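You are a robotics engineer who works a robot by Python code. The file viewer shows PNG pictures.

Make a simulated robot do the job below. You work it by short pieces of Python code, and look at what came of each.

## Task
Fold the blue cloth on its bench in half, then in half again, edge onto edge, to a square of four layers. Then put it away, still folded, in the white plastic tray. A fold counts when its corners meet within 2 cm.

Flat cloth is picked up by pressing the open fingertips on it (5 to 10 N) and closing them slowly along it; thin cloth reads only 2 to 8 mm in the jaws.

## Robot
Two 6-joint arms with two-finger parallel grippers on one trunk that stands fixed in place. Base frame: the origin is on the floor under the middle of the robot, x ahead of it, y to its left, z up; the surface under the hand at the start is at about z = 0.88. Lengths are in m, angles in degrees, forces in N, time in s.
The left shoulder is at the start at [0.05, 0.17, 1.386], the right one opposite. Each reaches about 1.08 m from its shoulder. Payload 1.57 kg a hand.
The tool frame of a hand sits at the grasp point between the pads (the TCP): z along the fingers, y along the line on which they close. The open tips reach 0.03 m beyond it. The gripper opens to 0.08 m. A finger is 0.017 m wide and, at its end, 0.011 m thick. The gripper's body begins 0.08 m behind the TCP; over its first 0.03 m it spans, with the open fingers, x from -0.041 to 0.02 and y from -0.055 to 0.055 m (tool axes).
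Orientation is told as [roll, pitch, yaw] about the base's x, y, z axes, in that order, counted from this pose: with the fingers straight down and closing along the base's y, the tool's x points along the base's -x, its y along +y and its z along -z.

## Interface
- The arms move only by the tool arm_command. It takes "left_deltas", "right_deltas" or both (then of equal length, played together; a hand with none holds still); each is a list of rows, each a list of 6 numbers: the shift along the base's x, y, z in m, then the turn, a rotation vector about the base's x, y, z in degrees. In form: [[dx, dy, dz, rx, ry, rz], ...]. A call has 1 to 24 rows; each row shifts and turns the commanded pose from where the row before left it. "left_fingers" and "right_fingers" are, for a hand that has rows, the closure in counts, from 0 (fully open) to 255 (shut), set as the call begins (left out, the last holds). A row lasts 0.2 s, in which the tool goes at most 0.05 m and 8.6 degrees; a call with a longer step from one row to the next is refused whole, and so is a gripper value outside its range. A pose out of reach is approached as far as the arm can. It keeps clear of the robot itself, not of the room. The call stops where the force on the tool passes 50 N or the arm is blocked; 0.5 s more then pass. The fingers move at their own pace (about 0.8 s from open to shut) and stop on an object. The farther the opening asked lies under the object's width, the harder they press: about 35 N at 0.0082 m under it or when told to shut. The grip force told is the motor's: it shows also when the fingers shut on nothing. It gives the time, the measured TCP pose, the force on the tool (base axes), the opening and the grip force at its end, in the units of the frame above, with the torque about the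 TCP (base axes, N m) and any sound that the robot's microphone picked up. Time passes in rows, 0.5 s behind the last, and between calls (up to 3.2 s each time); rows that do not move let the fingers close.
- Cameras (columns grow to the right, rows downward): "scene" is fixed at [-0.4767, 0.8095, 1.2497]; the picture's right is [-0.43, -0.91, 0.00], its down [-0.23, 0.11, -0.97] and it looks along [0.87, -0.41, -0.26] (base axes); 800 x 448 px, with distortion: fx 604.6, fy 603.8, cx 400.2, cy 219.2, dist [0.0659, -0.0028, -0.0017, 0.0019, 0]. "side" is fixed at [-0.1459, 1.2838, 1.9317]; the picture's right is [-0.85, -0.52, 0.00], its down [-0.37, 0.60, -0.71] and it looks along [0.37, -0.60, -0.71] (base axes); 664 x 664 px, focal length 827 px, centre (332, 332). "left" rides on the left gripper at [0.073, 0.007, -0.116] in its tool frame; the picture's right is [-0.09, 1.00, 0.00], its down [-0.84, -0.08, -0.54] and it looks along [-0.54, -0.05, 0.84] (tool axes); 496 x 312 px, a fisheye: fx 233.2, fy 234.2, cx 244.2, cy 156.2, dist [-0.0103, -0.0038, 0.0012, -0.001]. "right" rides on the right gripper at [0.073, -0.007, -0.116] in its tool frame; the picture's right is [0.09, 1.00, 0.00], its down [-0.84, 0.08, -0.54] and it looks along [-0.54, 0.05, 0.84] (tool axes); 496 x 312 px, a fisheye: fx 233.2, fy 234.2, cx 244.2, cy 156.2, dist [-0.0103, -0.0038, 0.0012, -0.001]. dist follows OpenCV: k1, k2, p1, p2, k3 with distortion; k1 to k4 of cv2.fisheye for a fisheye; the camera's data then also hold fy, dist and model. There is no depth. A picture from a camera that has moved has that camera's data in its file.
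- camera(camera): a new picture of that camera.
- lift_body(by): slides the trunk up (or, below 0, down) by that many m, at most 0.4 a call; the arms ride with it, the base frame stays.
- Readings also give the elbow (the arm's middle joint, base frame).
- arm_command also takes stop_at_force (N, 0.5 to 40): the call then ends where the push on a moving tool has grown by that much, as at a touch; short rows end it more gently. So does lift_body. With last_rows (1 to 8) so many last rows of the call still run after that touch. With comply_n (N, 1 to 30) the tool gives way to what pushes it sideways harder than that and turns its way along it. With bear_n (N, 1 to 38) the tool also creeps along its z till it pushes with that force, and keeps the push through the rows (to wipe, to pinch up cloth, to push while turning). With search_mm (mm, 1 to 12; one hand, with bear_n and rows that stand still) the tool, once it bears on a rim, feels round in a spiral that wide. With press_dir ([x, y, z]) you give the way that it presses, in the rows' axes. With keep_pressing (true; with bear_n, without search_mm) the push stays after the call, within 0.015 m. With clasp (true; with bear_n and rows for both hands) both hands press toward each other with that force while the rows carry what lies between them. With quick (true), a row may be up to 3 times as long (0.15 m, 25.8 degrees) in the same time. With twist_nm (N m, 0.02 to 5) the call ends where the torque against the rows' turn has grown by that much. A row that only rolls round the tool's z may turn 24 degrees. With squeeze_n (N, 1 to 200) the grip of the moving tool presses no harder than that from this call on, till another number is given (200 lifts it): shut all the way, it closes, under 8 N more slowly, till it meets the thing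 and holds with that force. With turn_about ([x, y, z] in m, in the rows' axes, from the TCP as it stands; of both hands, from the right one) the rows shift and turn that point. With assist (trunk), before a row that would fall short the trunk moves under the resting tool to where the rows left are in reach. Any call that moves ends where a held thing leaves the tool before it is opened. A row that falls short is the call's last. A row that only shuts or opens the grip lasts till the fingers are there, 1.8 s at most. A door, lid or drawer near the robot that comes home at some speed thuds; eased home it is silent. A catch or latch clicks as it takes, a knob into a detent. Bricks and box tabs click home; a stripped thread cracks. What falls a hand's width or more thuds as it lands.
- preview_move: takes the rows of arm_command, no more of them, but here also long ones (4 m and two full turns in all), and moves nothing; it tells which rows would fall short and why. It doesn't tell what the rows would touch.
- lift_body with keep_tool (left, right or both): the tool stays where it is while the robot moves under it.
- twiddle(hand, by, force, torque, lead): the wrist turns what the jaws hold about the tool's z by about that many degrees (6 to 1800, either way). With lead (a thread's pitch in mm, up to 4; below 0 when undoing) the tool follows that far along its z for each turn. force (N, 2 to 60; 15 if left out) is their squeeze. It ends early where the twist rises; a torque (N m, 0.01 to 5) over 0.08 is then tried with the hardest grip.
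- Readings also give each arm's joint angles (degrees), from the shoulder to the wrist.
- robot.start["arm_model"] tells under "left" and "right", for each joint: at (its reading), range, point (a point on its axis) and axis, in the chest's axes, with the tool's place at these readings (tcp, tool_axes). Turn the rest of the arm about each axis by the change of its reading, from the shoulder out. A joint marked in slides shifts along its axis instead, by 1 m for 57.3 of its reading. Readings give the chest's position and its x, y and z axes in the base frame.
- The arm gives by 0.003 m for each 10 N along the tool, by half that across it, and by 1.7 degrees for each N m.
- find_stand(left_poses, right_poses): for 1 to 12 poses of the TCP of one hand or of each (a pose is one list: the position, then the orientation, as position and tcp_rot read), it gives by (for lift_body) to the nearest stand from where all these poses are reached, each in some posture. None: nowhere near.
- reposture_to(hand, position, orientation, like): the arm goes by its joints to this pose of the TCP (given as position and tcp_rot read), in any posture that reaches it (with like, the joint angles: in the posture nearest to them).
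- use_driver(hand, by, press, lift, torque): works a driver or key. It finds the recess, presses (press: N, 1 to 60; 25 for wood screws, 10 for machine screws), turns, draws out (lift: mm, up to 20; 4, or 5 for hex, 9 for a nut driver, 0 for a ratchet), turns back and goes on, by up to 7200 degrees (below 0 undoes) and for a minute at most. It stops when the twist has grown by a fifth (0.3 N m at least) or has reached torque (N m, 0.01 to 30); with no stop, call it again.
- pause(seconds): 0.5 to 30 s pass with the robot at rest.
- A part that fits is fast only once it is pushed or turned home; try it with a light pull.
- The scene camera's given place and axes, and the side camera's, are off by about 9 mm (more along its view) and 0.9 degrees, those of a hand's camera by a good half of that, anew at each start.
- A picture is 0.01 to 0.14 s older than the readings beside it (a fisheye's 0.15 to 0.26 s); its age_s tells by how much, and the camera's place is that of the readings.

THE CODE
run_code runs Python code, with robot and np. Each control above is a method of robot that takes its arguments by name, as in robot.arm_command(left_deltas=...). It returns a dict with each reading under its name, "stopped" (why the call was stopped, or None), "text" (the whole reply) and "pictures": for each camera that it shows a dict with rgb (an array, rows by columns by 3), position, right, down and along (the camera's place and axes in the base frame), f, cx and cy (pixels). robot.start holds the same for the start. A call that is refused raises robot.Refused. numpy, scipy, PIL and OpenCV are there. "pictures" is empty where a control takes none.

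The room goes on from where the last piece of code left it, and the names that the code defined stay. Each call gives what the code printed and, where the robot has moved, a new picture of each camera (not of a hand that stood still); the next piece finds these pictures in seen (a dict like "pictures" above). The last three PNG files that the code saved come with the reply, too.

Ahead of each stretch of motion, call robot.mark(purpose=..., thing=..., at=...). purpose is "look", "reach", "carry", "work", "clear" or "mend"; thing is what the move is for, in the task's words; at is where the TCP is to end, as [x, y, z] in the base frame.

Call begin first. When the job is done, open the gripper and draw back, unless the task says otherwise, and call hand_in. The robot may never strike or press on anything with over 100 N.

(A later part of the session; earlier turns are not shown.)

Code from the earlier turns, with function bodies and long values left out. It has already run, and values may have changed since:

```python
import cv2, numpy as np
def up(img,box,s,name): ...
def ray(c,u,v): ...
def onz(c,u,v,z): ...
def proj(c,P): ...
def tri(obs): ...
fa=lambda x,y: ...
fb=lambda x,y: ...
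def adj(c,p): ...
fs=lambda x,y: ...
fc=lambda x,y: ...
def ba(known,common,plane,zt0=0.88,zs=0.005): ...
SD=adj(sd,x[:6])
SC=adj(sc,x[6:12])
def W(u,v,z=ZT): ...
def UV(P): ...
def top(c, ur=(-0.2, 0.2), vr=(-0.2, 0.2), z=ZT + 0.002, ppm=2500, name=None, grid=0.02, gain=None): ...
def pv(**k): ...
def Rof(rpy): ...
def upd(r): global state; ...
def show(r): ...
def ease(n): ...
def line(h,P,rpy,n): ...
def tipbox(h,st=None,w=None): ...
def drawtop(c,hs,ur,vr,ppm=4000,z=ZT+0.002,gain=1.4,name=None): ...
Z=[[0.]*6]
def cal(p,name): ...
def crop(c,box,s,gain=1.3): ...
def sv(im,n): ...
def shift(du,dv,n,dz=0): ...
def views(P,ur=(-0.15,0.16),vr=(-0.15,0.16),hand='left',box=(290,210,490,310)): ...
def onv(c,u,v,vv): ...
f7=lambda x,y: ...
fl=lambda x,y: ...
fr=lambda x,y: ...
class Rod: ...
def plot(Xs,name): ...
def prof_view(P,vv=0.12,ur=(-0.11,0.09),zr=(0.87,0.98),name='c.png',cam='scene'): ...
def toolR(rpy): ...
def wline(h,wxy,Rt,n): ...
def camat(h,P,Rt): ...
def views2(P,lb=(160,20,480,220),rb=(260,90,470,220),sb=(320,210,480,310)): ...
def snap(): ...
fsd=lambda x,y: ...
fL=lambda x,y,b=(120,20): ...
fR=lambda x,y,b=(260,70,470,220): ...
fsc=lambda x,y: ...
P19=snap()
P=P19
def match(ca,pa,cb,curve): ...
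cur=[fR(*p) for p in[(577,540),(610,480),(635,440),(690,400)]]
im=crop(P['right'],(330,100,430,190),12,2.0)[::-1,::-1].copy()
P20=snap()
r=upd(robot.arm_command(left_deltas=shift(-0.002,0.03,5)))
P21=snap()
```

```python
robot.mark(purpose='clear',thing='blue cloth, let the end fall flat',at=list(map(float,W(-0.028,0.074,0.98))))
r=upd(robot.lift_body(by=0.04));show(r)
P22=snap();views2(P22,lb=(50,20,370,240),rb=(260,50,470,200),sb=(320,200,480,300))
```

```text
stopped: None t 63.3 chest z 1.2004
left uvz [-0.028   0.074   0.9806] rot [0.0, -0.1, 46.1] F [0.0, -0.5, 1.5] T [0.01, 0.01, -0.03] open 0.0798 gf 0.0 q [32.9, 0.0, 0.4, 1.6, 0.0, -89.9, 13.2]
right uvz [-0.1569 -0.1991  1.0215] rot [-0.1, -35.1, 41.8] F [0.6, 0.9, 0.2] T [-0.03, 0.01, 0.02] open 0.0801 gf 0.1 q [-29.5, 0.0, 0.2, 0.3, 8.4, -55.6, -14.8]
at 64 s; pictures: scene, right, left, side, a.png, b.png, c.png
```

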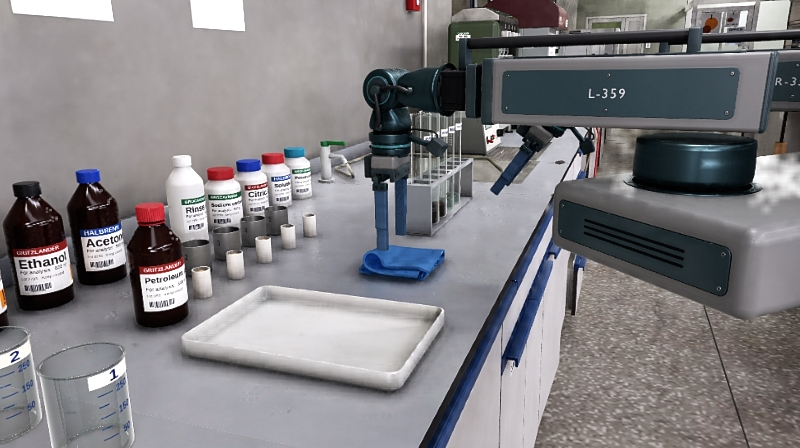

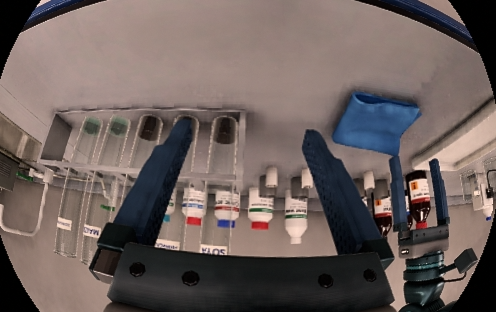

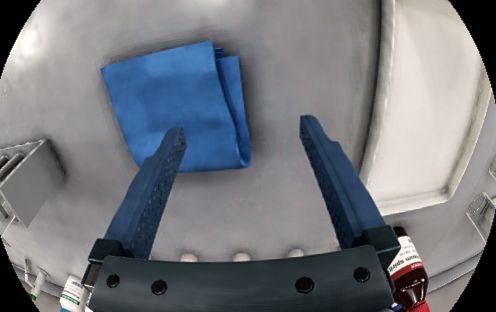

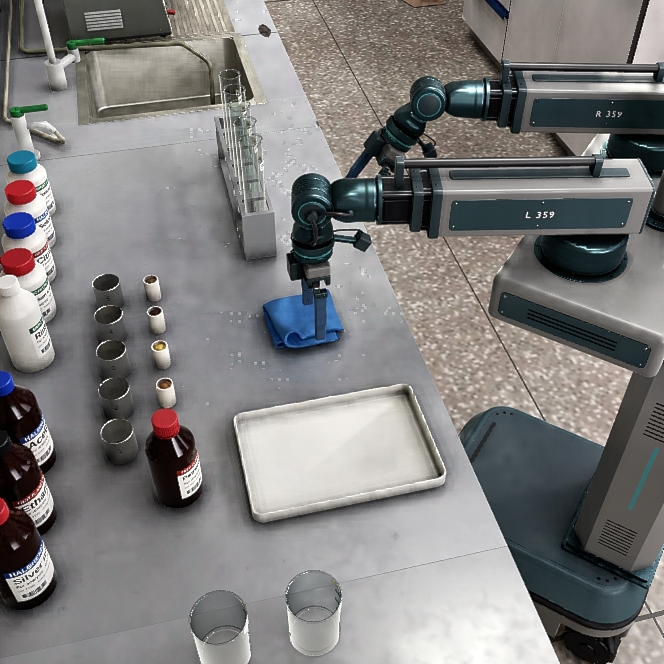

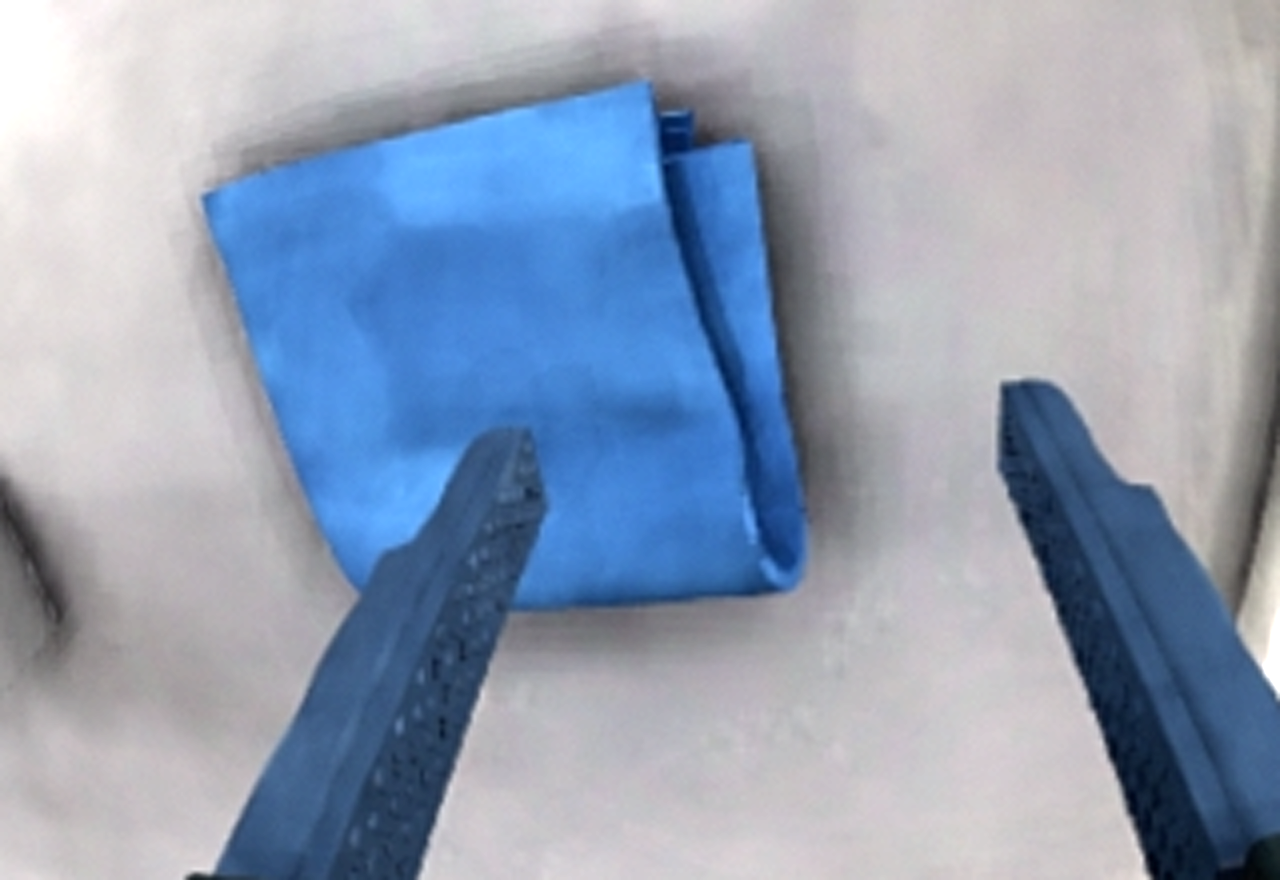

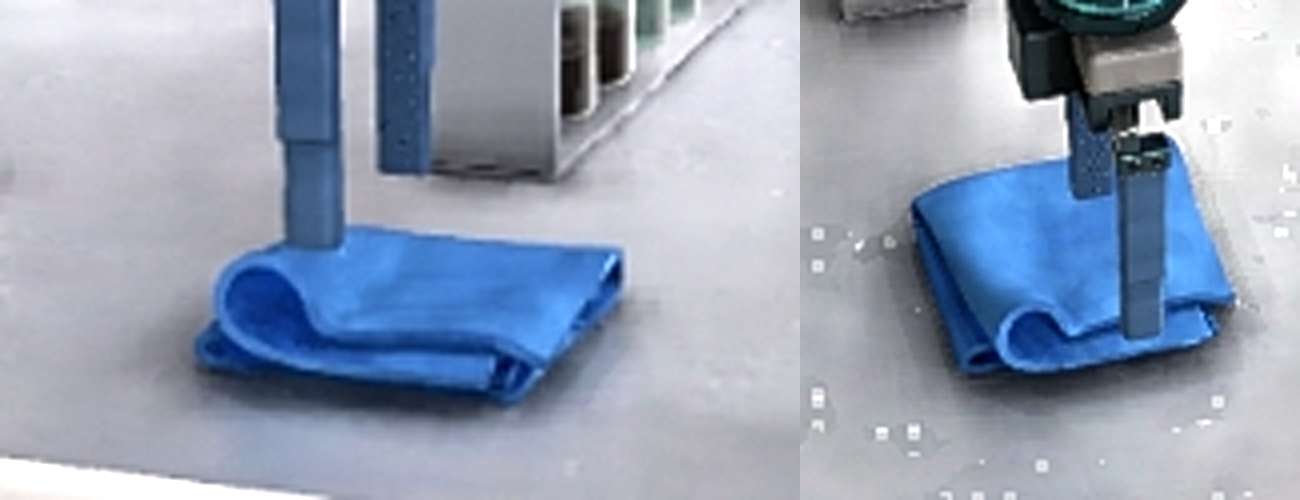

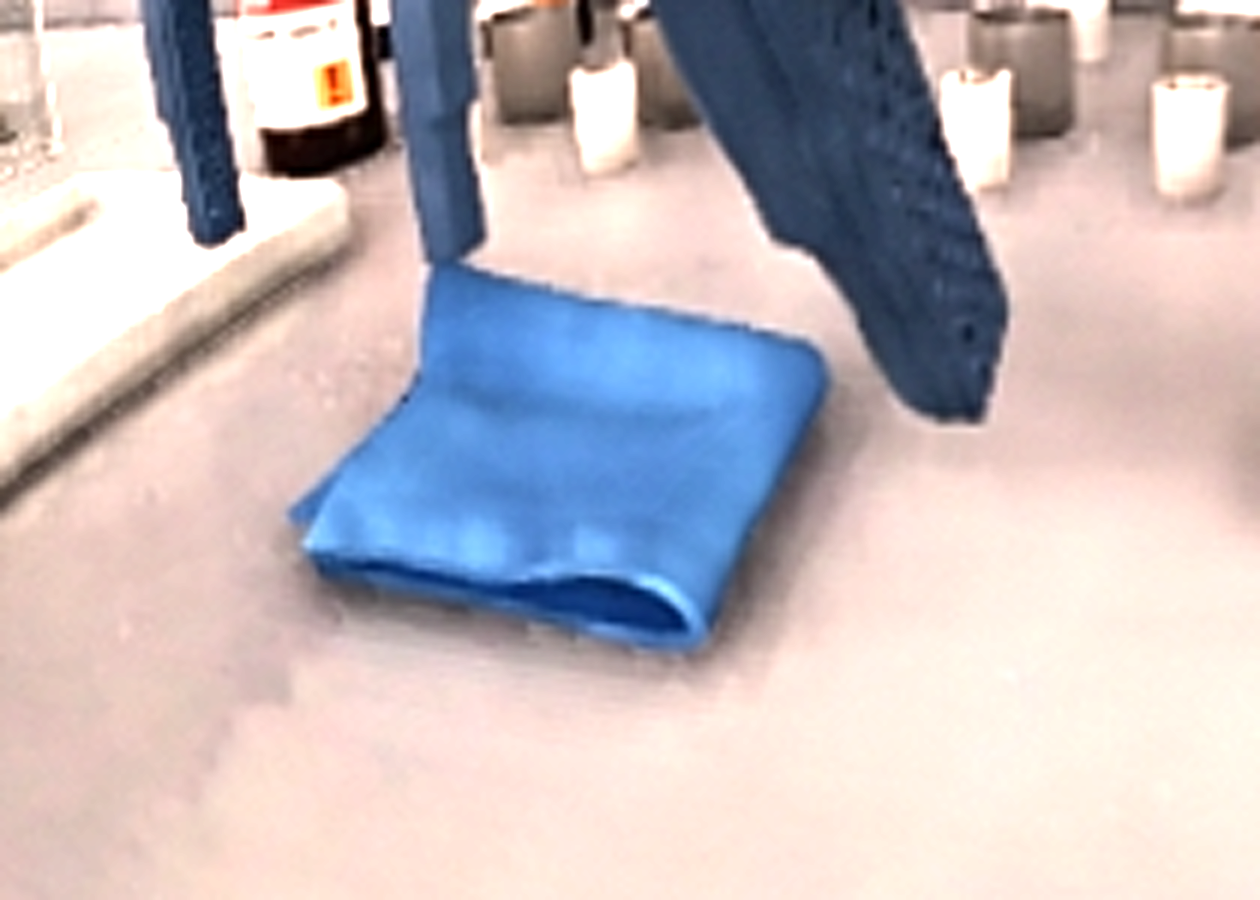

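```python
P=P22
bL=(50,20);bR=(260,50,470,200)
C={}
for nm,l,rr,s_ in[('c4',(648,82),(304,548),(544,360)),('c3',(751,143),(288,517),(490,380)),('c1',(692,112),None,(517,402)),('apex',(205,197),(708,625),(622,262))]:
    obs=[(P['left'],*fL(*l,bL)),(SC,*fsc(*s_))]
    X,e=tri(obs);print(nm,'L+scene',UV(X),e);C[nm]=UV(X)
    if rr:
        X,e=tri(obs+[(P['right'],*fR(*rr,bR))]);print('    all',UV(X),e)
for a,b in[('c4','c3'),('c4','c1'),('c3','c1')]:print(a,b,C[a]-C[b],np.linalg.norm((C[a]-C[b])[:2]),np.linalg.norm(C[a]-C[b]))
sv(top(P['left'],(-0.11,0.08),(-0.09,0.1),z=0.898,ppm=4500,gain=1.4),'a.png')
sv(np.hstack([crop(P['side'],(255,280,355,360),8,1.4),crop(P['scene'],(350,225,460,305),8,1.4)]),'b.png')
```

```text
c4 L+scene [-0.0858  0.0477  0.8934] [0.0011, 0.0011]
    all [-0.0867  0.0498  0.8959] [0.0021, 0.0019, 0.0017]
c3 L+scene [-0.0727  0.0686  0.8916] [0.0004, 0.0004]
    all [-0.0735  0.07    0.8933] [0.0015, 0.0011, 0.0014]
c1 L+scene [-0.0781  0.0553  0.8797] [0.0003, 0.0003]
apex L+scene [-0.0731 -0.066   0.8926] [0.0002, 0.0002]
    all [-0.0742 -0.0638  0.8936] [0.0015, 0.0005, 0.0015]
c4 c3 [-0.0131 -0.0209  0.0018] 0.024652352607929414 0.024720127342996896
c4 c1 [-0.0078 -0.0075  0.0138] 0.010844303714533631 0.01751789270526747
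c3 c1 [0.0053 0.0133 0.0119] 0.014352375022306936 0.01866229202963415
at 64 s; pictures: a.png, b.png
```

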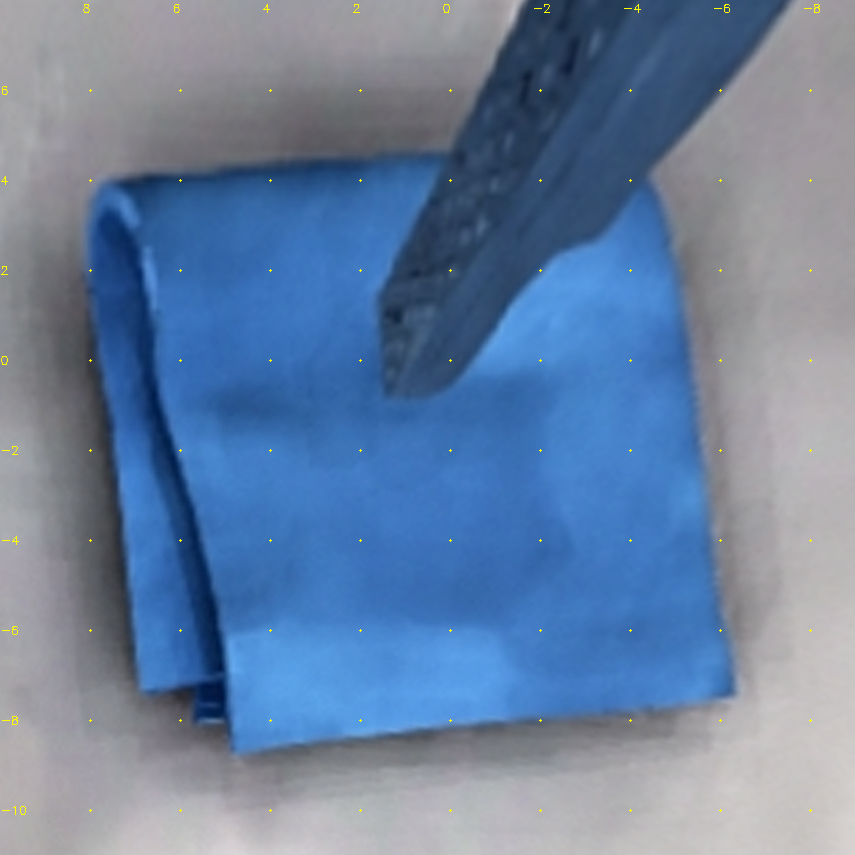

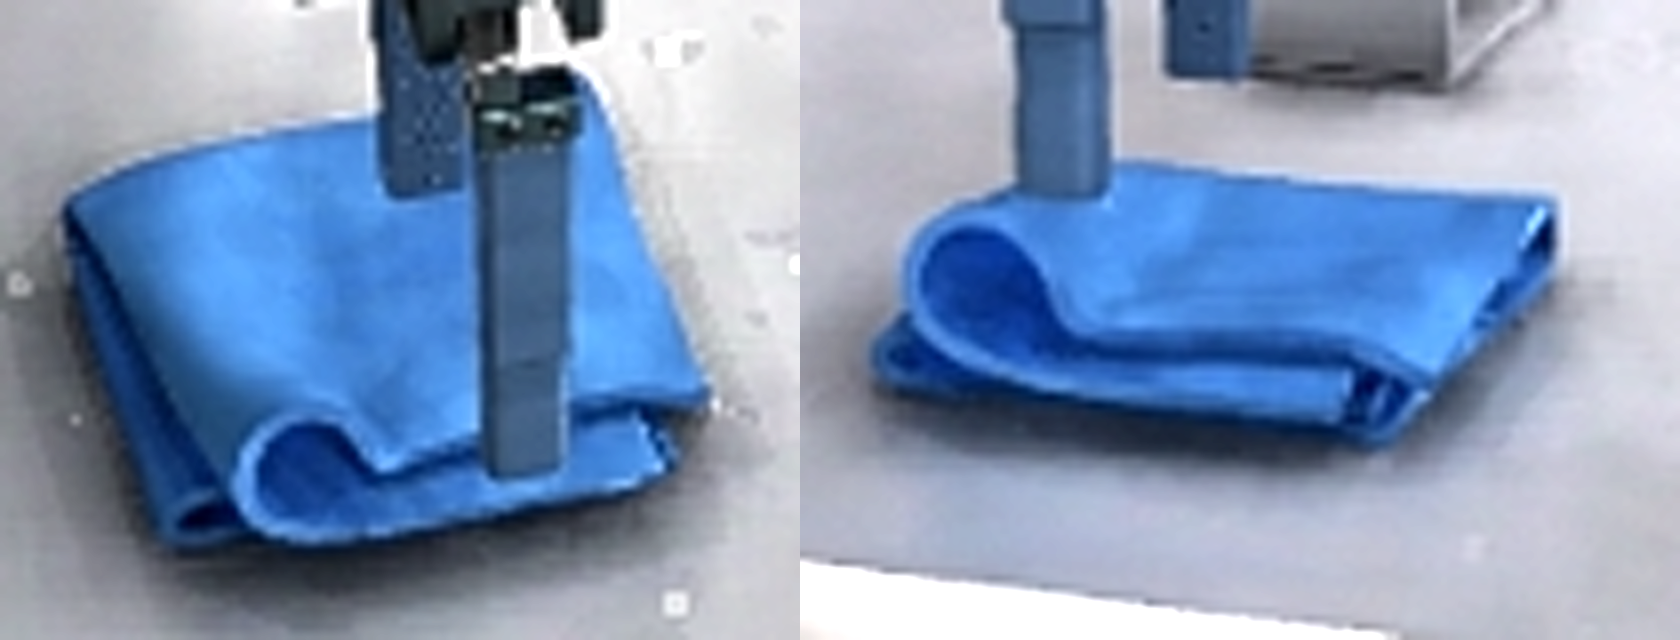

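```python
fs8=lambda x,y:(255+x/8-0.5,280+y/8-0.5);fc8=lambda x,y:(350+(x-800)/8-0.5,225+y/8-0.5)
for nm,a,b in[('crest',(310,413),(970,218)),('outer',(237,480),(905,285)),('foot',(385,465),(1075,335)),('c3',(640,480),(1340,405)),('c4',(706,392),(1432,378))]:
    X,e=tri([(SD,*fs8(*a)),(SC,*fc8(*b))]);print(nm,UV(X),e)
ld,_=wline('left',W(0.007,0.047)[:2],Rof([0,0,-44]),14)
t=robot.preview_move(left_deltas=ld)['text'];print(t)
robot.mark(purpose='mend',thing='blue cloth, top layer corner 2.4 cm off',at=list(map(float,W(0.007,0.047,0.941))))
if 'every row is in reach' in t:
    r=upd(robot.arm_command(left_deltas=ld,left_fingers=50));show(r)
P23=snap();views2(P23,lb=(110,20,430,240),rb=(260,50,470,200),sb=(320,200,480,300))
```

```text
crest [0.0076 0.0783 0.9281] [0.0017, 0.0017]
outer [0.024  0.0782 0.9106] [0.0014, 0.0014]
foot [-0.0106  0.0673  0.8997] [0.0007, 0.0007]
c3 [-0.07    0.0682  0.8899] [0.0026, 0.0026]
c4 [-0.0866  0.0507  0.8945] [0.0005, 0.0005]
every row is in reach
stopped: None t 66.8 chest z 1.2003
left uvz [0.0073 0.0478 0.9793] rot [-0.5, 0.0, -43.8] F [-0.1, 0.7, 0.2] T [0.03, -0.02, 0.02] open 0.0648 gf 0.0 q [30.4, 0.0, 1.6, 2.8, 0.0, -90.5, -74.3]
right uvz [-0.1559 -0.2005  1.0205] rot [-0.1, -35.1, 41.8] F [0.6, 0.2, 0.2] T [0.02, -0.02, 0.01] open 0.0801 gf 0.1 q [-29.5, 0.0, 0.2, 0.3, 8.4, -55.6, -14.8]
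at 67 s; pictures: scene, left, side, a.png, b.png, c.png
```

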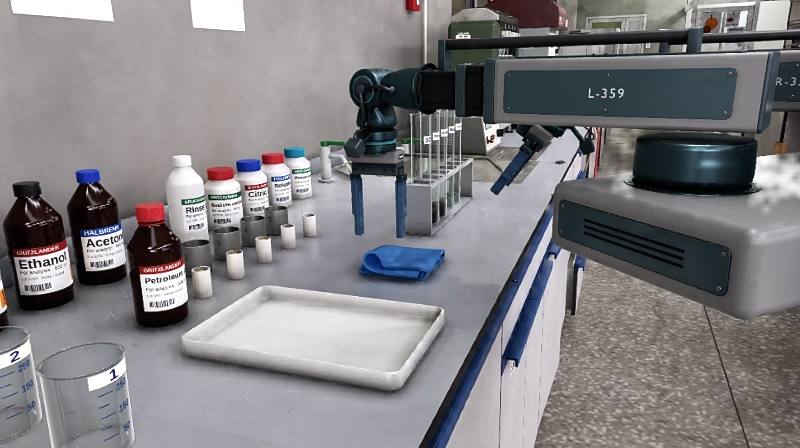

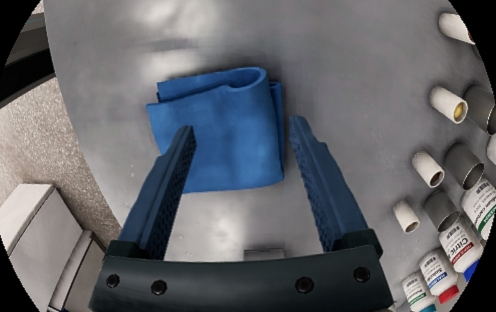

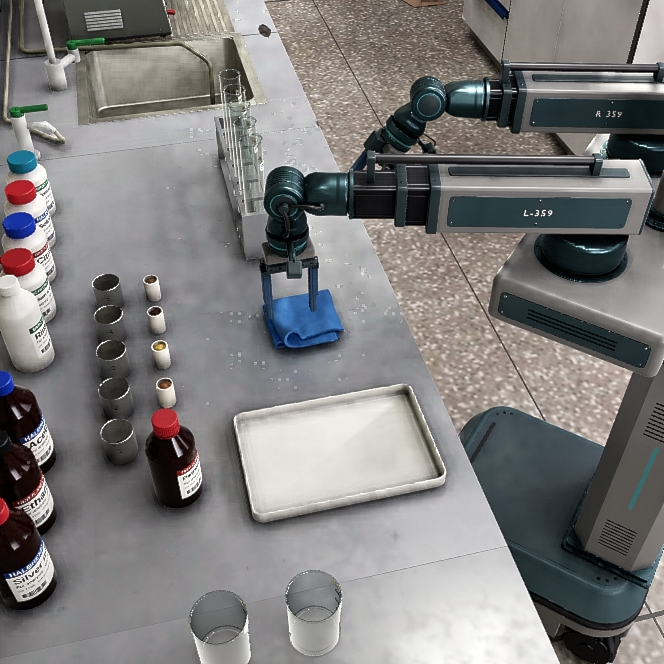

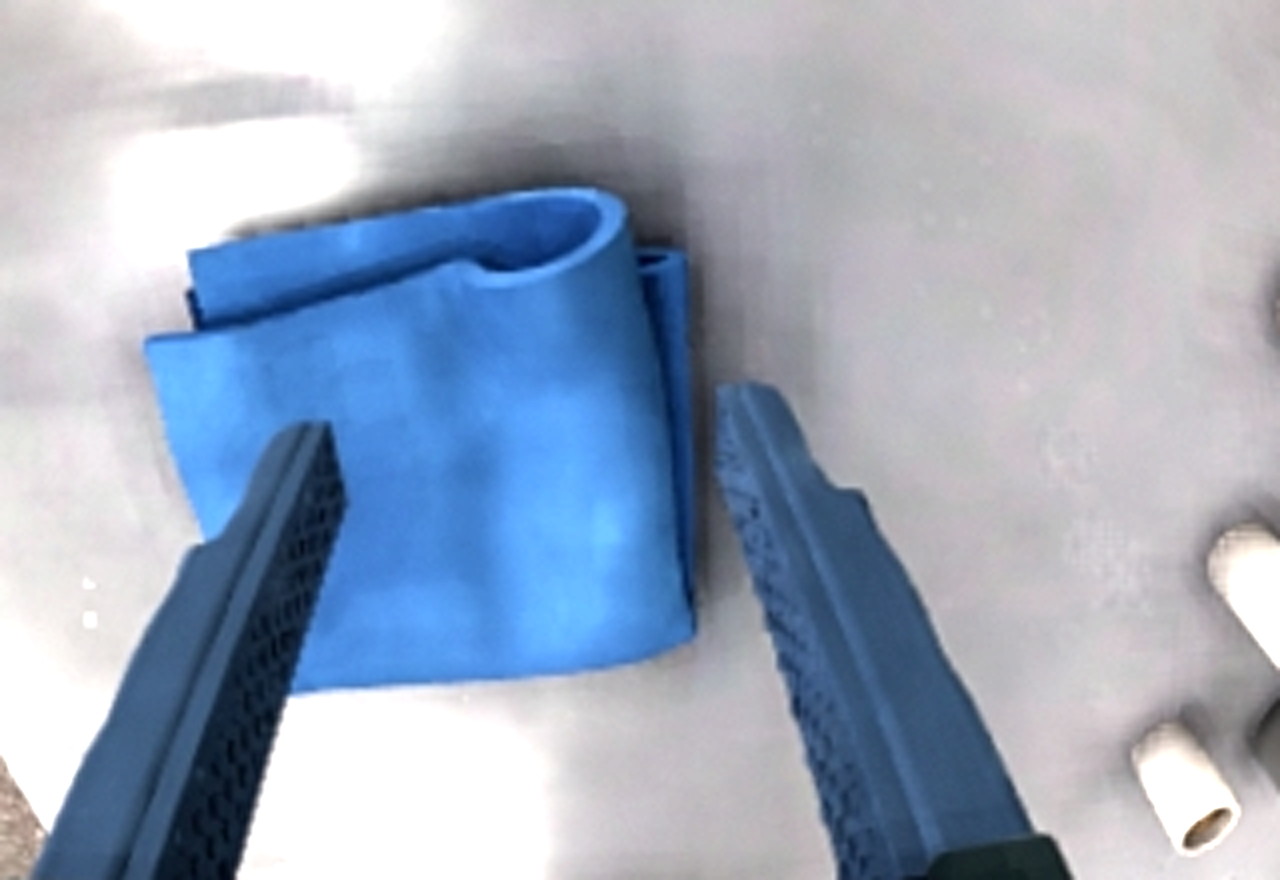

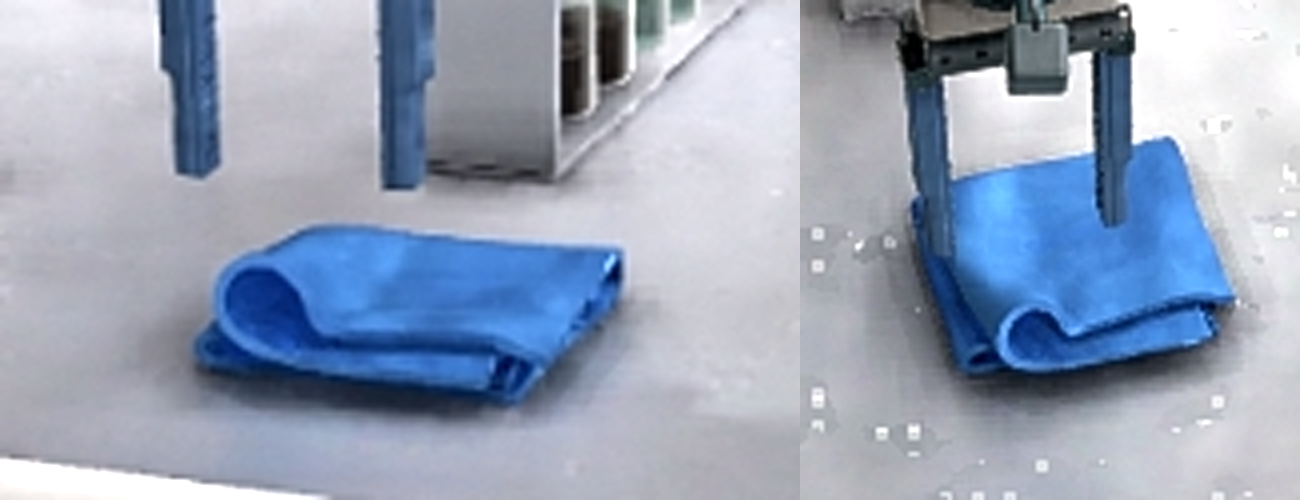

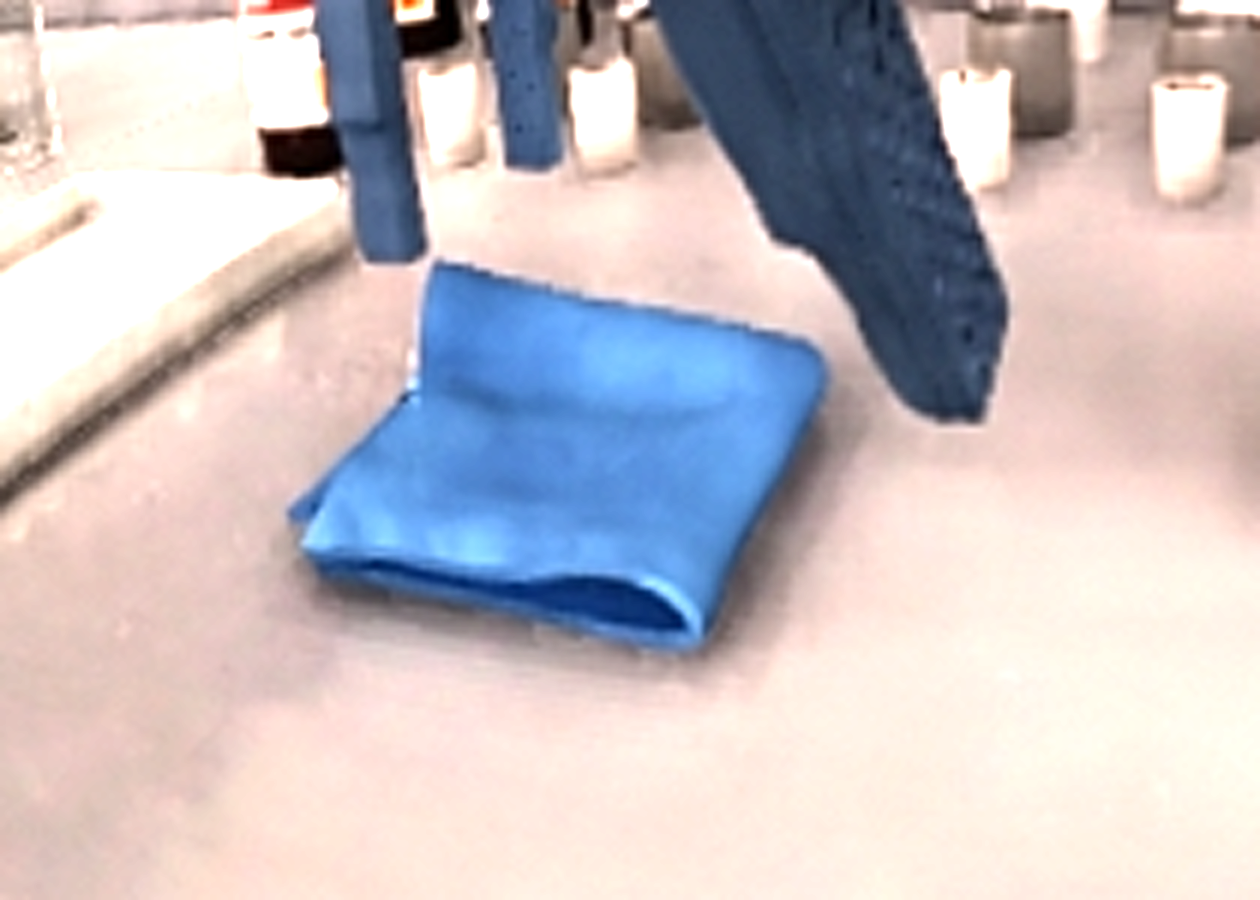

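```python
r=upd(robot.lift_body(by=-0.041));show(r)
r=upd(robot.arm_command(left_deltas=Z*5,left_fingers=255,squeeze_n=15));show(r)
P24=snap();views2(P24,lb=(110,20,430,240),rb=(260,70,470,220),sb=(320,200,480,300))
```

```text
stopped: None t 67.9 chest z 1.1585
left uvz [0.0081 0.0474 0.9383] rot [-0.5, 0.0, -43.7] F [-0.1, -0.2, -0.1] T [0.01, 0.02, 0.0] open 0.0648 gf 0.0 q [30.4, 0.0, 1.6, 2.8, 0.0, -90.5, -74.1]
right uvz [-0.1559 -0.2009  0.9798] rot [-0.1, -35.2, 41.8] F [-0.4, 0.2, -0.5] T [0.01, 0.02, 0.0] open 0.0801 gf 0.1 q [-29.6, 0.0, 0.2, 0.3, 8.4, -55.6, -14.7]
stopped: None t 72.5 chest z 1.1585
left uvz [0.0079 0.0475 0.9383] rot [-0.2, -0.1, -43.8] F [-0.3, -0.8, -0.3] T [-0.05, -0.02, -0.01] open 0.0049 gf 15.9 q [30.5, 0.0, 1.6, 2.7, 0.1, -90.2, -74.2]
right uvz [-0.1561 -0.2005  0.9798] rot [-0.1, -35.2, 41.8] F [-0.6, 0.5, 0.8] T [0.01, 0.0, -0.02] open 0.0801 gf 0.0 q [-29.6, 0.0, 0.2, 0.3, 8.4, -55.6, -14.7]
at 72 s; pictures: scene, right, left, side, a.png, b.png, c.png
```

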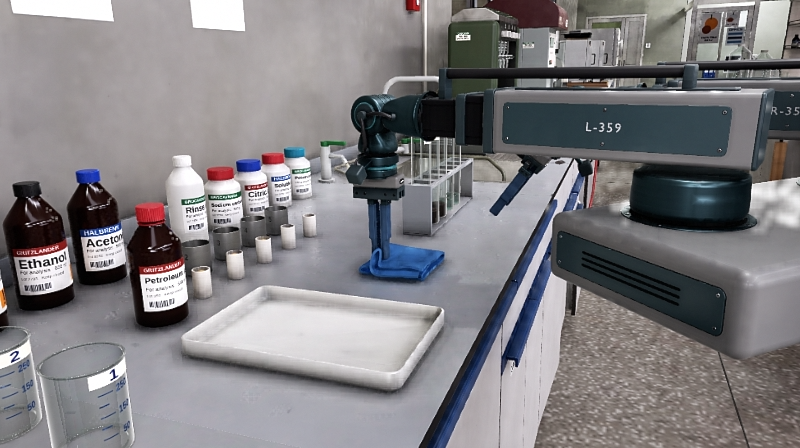

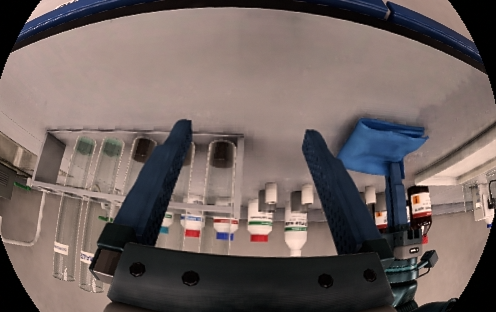

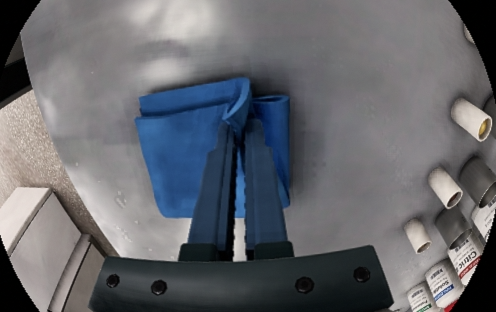

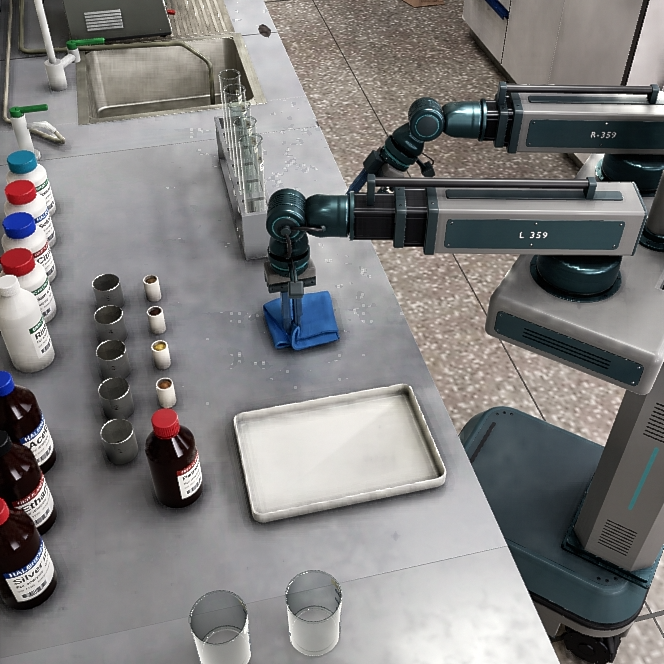

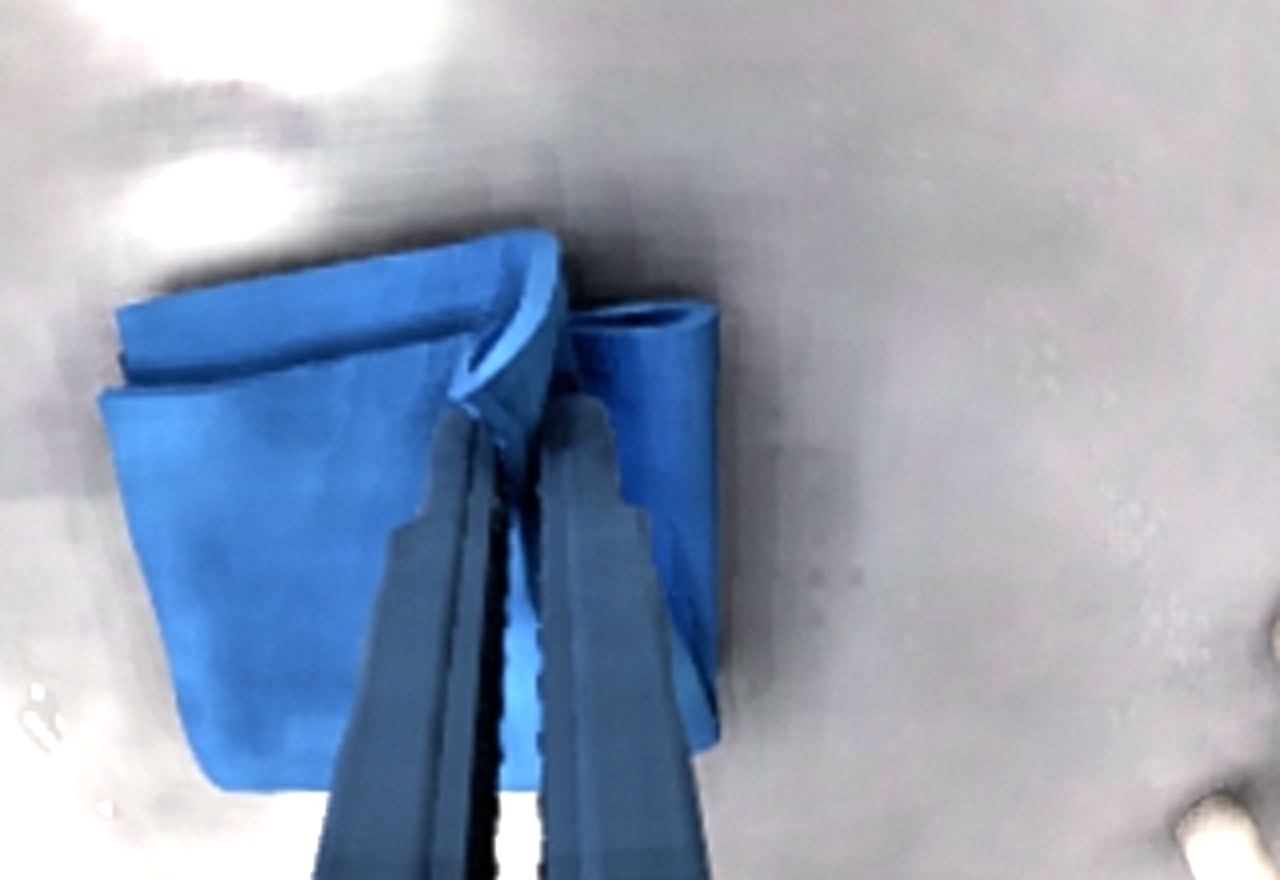

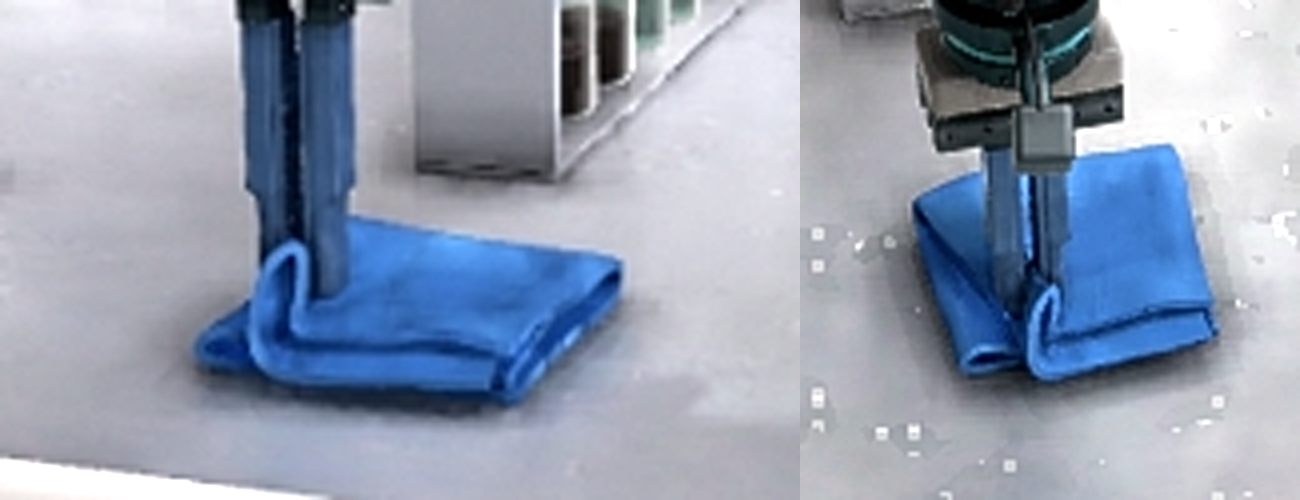

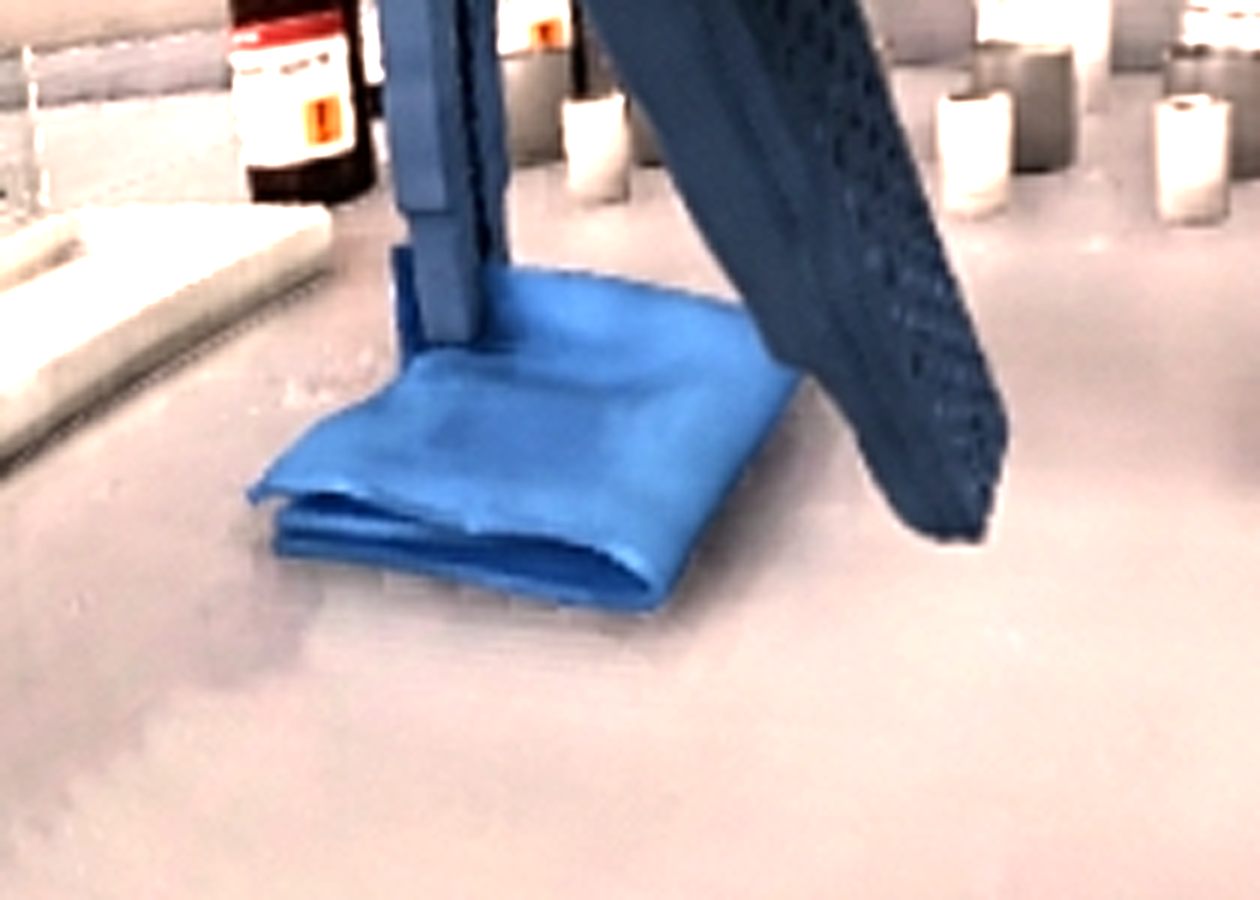

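```python
def corners(P,items,bL,z=0.892):
    out={}
    for nm,l,s_ in items:
        if s_: X,e=tri([(P['left'],*fL(*l,bL)),(SC,*fsc(*s_))])
        else: e=None
        Y=UV(onz(P['left'],*fL(*l,bL),z if nm!='c1' else 0.882));out[nm]=Y
        print(nm,UV(X) if s_ else None,e,'plane',Y)
    return out
c=corners(P24,[('c4',(100,392),(513,362)),('c3',(117,312),(492,385)),('c1',(119,355),(517,402))],(110,20))
c=corners(P23,[('c4',(146,342),(544,360)),('c3',(189,253),(490,380)),('c1',(187,291),(517,402))],(110,20))
sv(np.hstack([top(Q_['left'],(-0.11,0.06),(-0.08,0.1),z=0.892,ppm=4200,gain=1.4) for Q_ in(P23,P24)]),'a.png')
```

```text
c4 [-0.0787  0.0563  0.8961] [0.0023, 0.0023] plane [-0.0833  0.0529  0.892 ]
c3 [-0.0753  0.07    0.8911] [0.0009, 0.0009] plane [-0.0757  0.0697  0.892 ]
c1 [-0.0805  0.0583  0.8822] [0.0018, 0.0018] plane [-0.0823  0.057   0.882 ]
c4 [-0.0872  0.0509  0.8955] [0.0015, 0.0015] plane [-0.0904  0.0487  0.892 ]
c3 [-0.0745  0.0707  0.8927] [0.0005, 0.0005] plane [-0.0752  0.0702  0.892 ]
c1 [-0.0802  0.0587  0.8818] [0.0012, 0.0012] plane [-0.0813  0.058   0.882 ]
at 72 s; pictures: a.png
```

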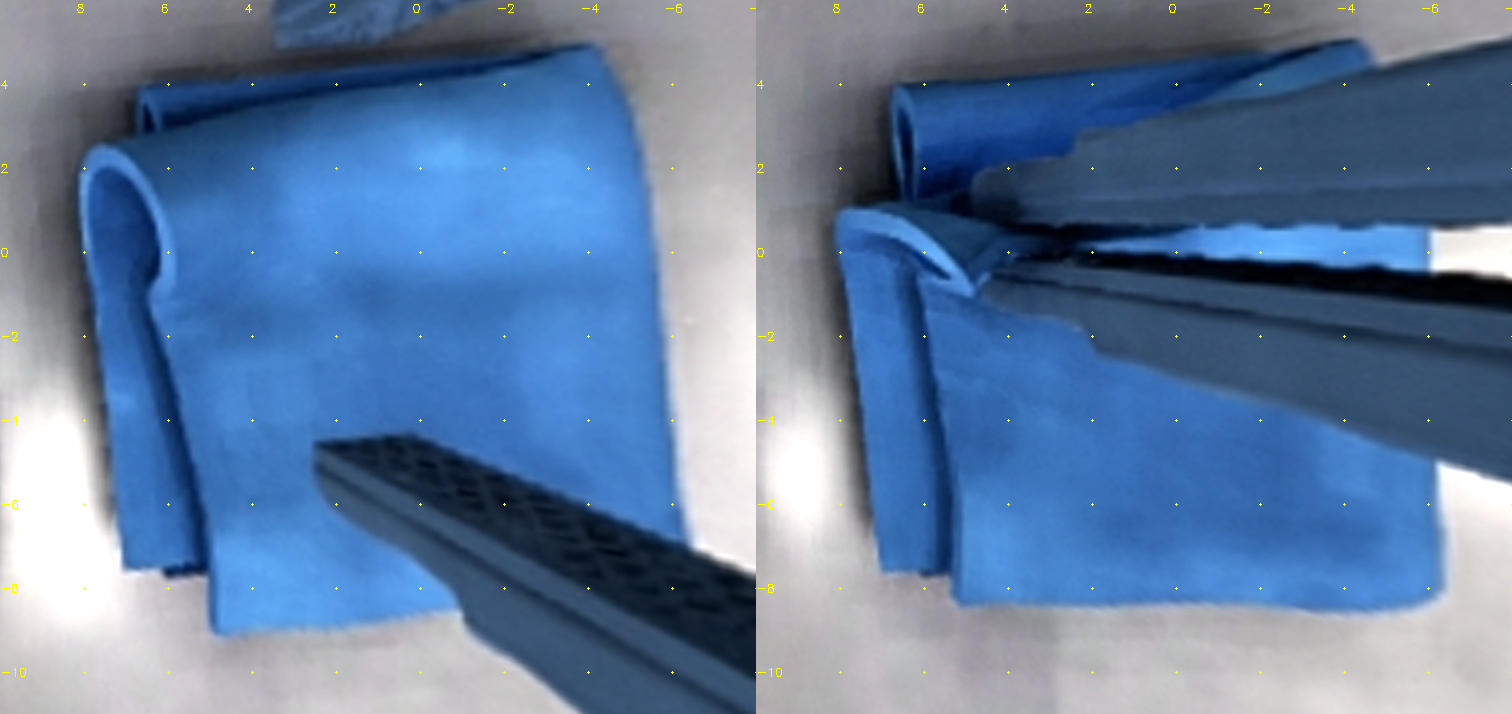

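```python
r=upd(robot.arm_command(left_deltas=shift(0.007,0.003,3)));show(r)
P25=snap()
r=upd(robot.arm_command(left_deltas=Z*3,left_fingers=20));show(r)
P26=snap();views2(P26,lb=(90,20,410,240),rb=(260,70,470,220),sb=(320,200,480,300))
sv(np.hstack([top(Q_['left'],(-0.11,0.06),(-0.08,0.1),z=0.892,ppm=4200,gain=1.4) for Q_ in(P25,P26)]),'c.png')
```

```text
stopped: None t 73.3 chest z 1.1585
left uvz [0.0145 0.0497 0.938 ] rot [-0.2, -0.1, -43.8] F [-0.1, 0.3, -0.8] T [0.01, 0.03, 0.03] open 0.0049 gf 16.7 q [30.9, 0.0, 1.8, 2.9, 0.2, -90.2, -74.7]
right uvz [-0.156  -0.2005  0.9798] rot [-0.1, -35.2, 41.8] F [0.2, 0.6, 0.2] T [0.02, -0.03, 0.02] open 0.0801 gf 0.1 q [-29.6, 0.0, 0.2, 0.3, 8.4, -55.6, -14.7]
stopped: None t 74.7 chest z 1.1585
left uvz [0.0138 0.0497 0.9368] rot [-0.2, 0.0, -43.8] F [-0.1, 0.2, -0.3] T [0.02, 0.0, 0.02] open 0.0736 gf 0.1 q [30.9, 0.0, 1.8, 2.9, 0.0, -90.2, -74.7]
right uvz [-0.156  -0.2005  0.9798] rot [-0.1, -35.2, 41.8] F [-0.1, 0.1, 0.3] T [-0.04, 0.03, 0.01] open 0.0801 gf 0.1 q [-29.6, 0.0, 0.2, 0.3, 8.4, -55.6, -14.7]
at 75 s; pictures: scene, left, side, a.png, b.png, c.png
```

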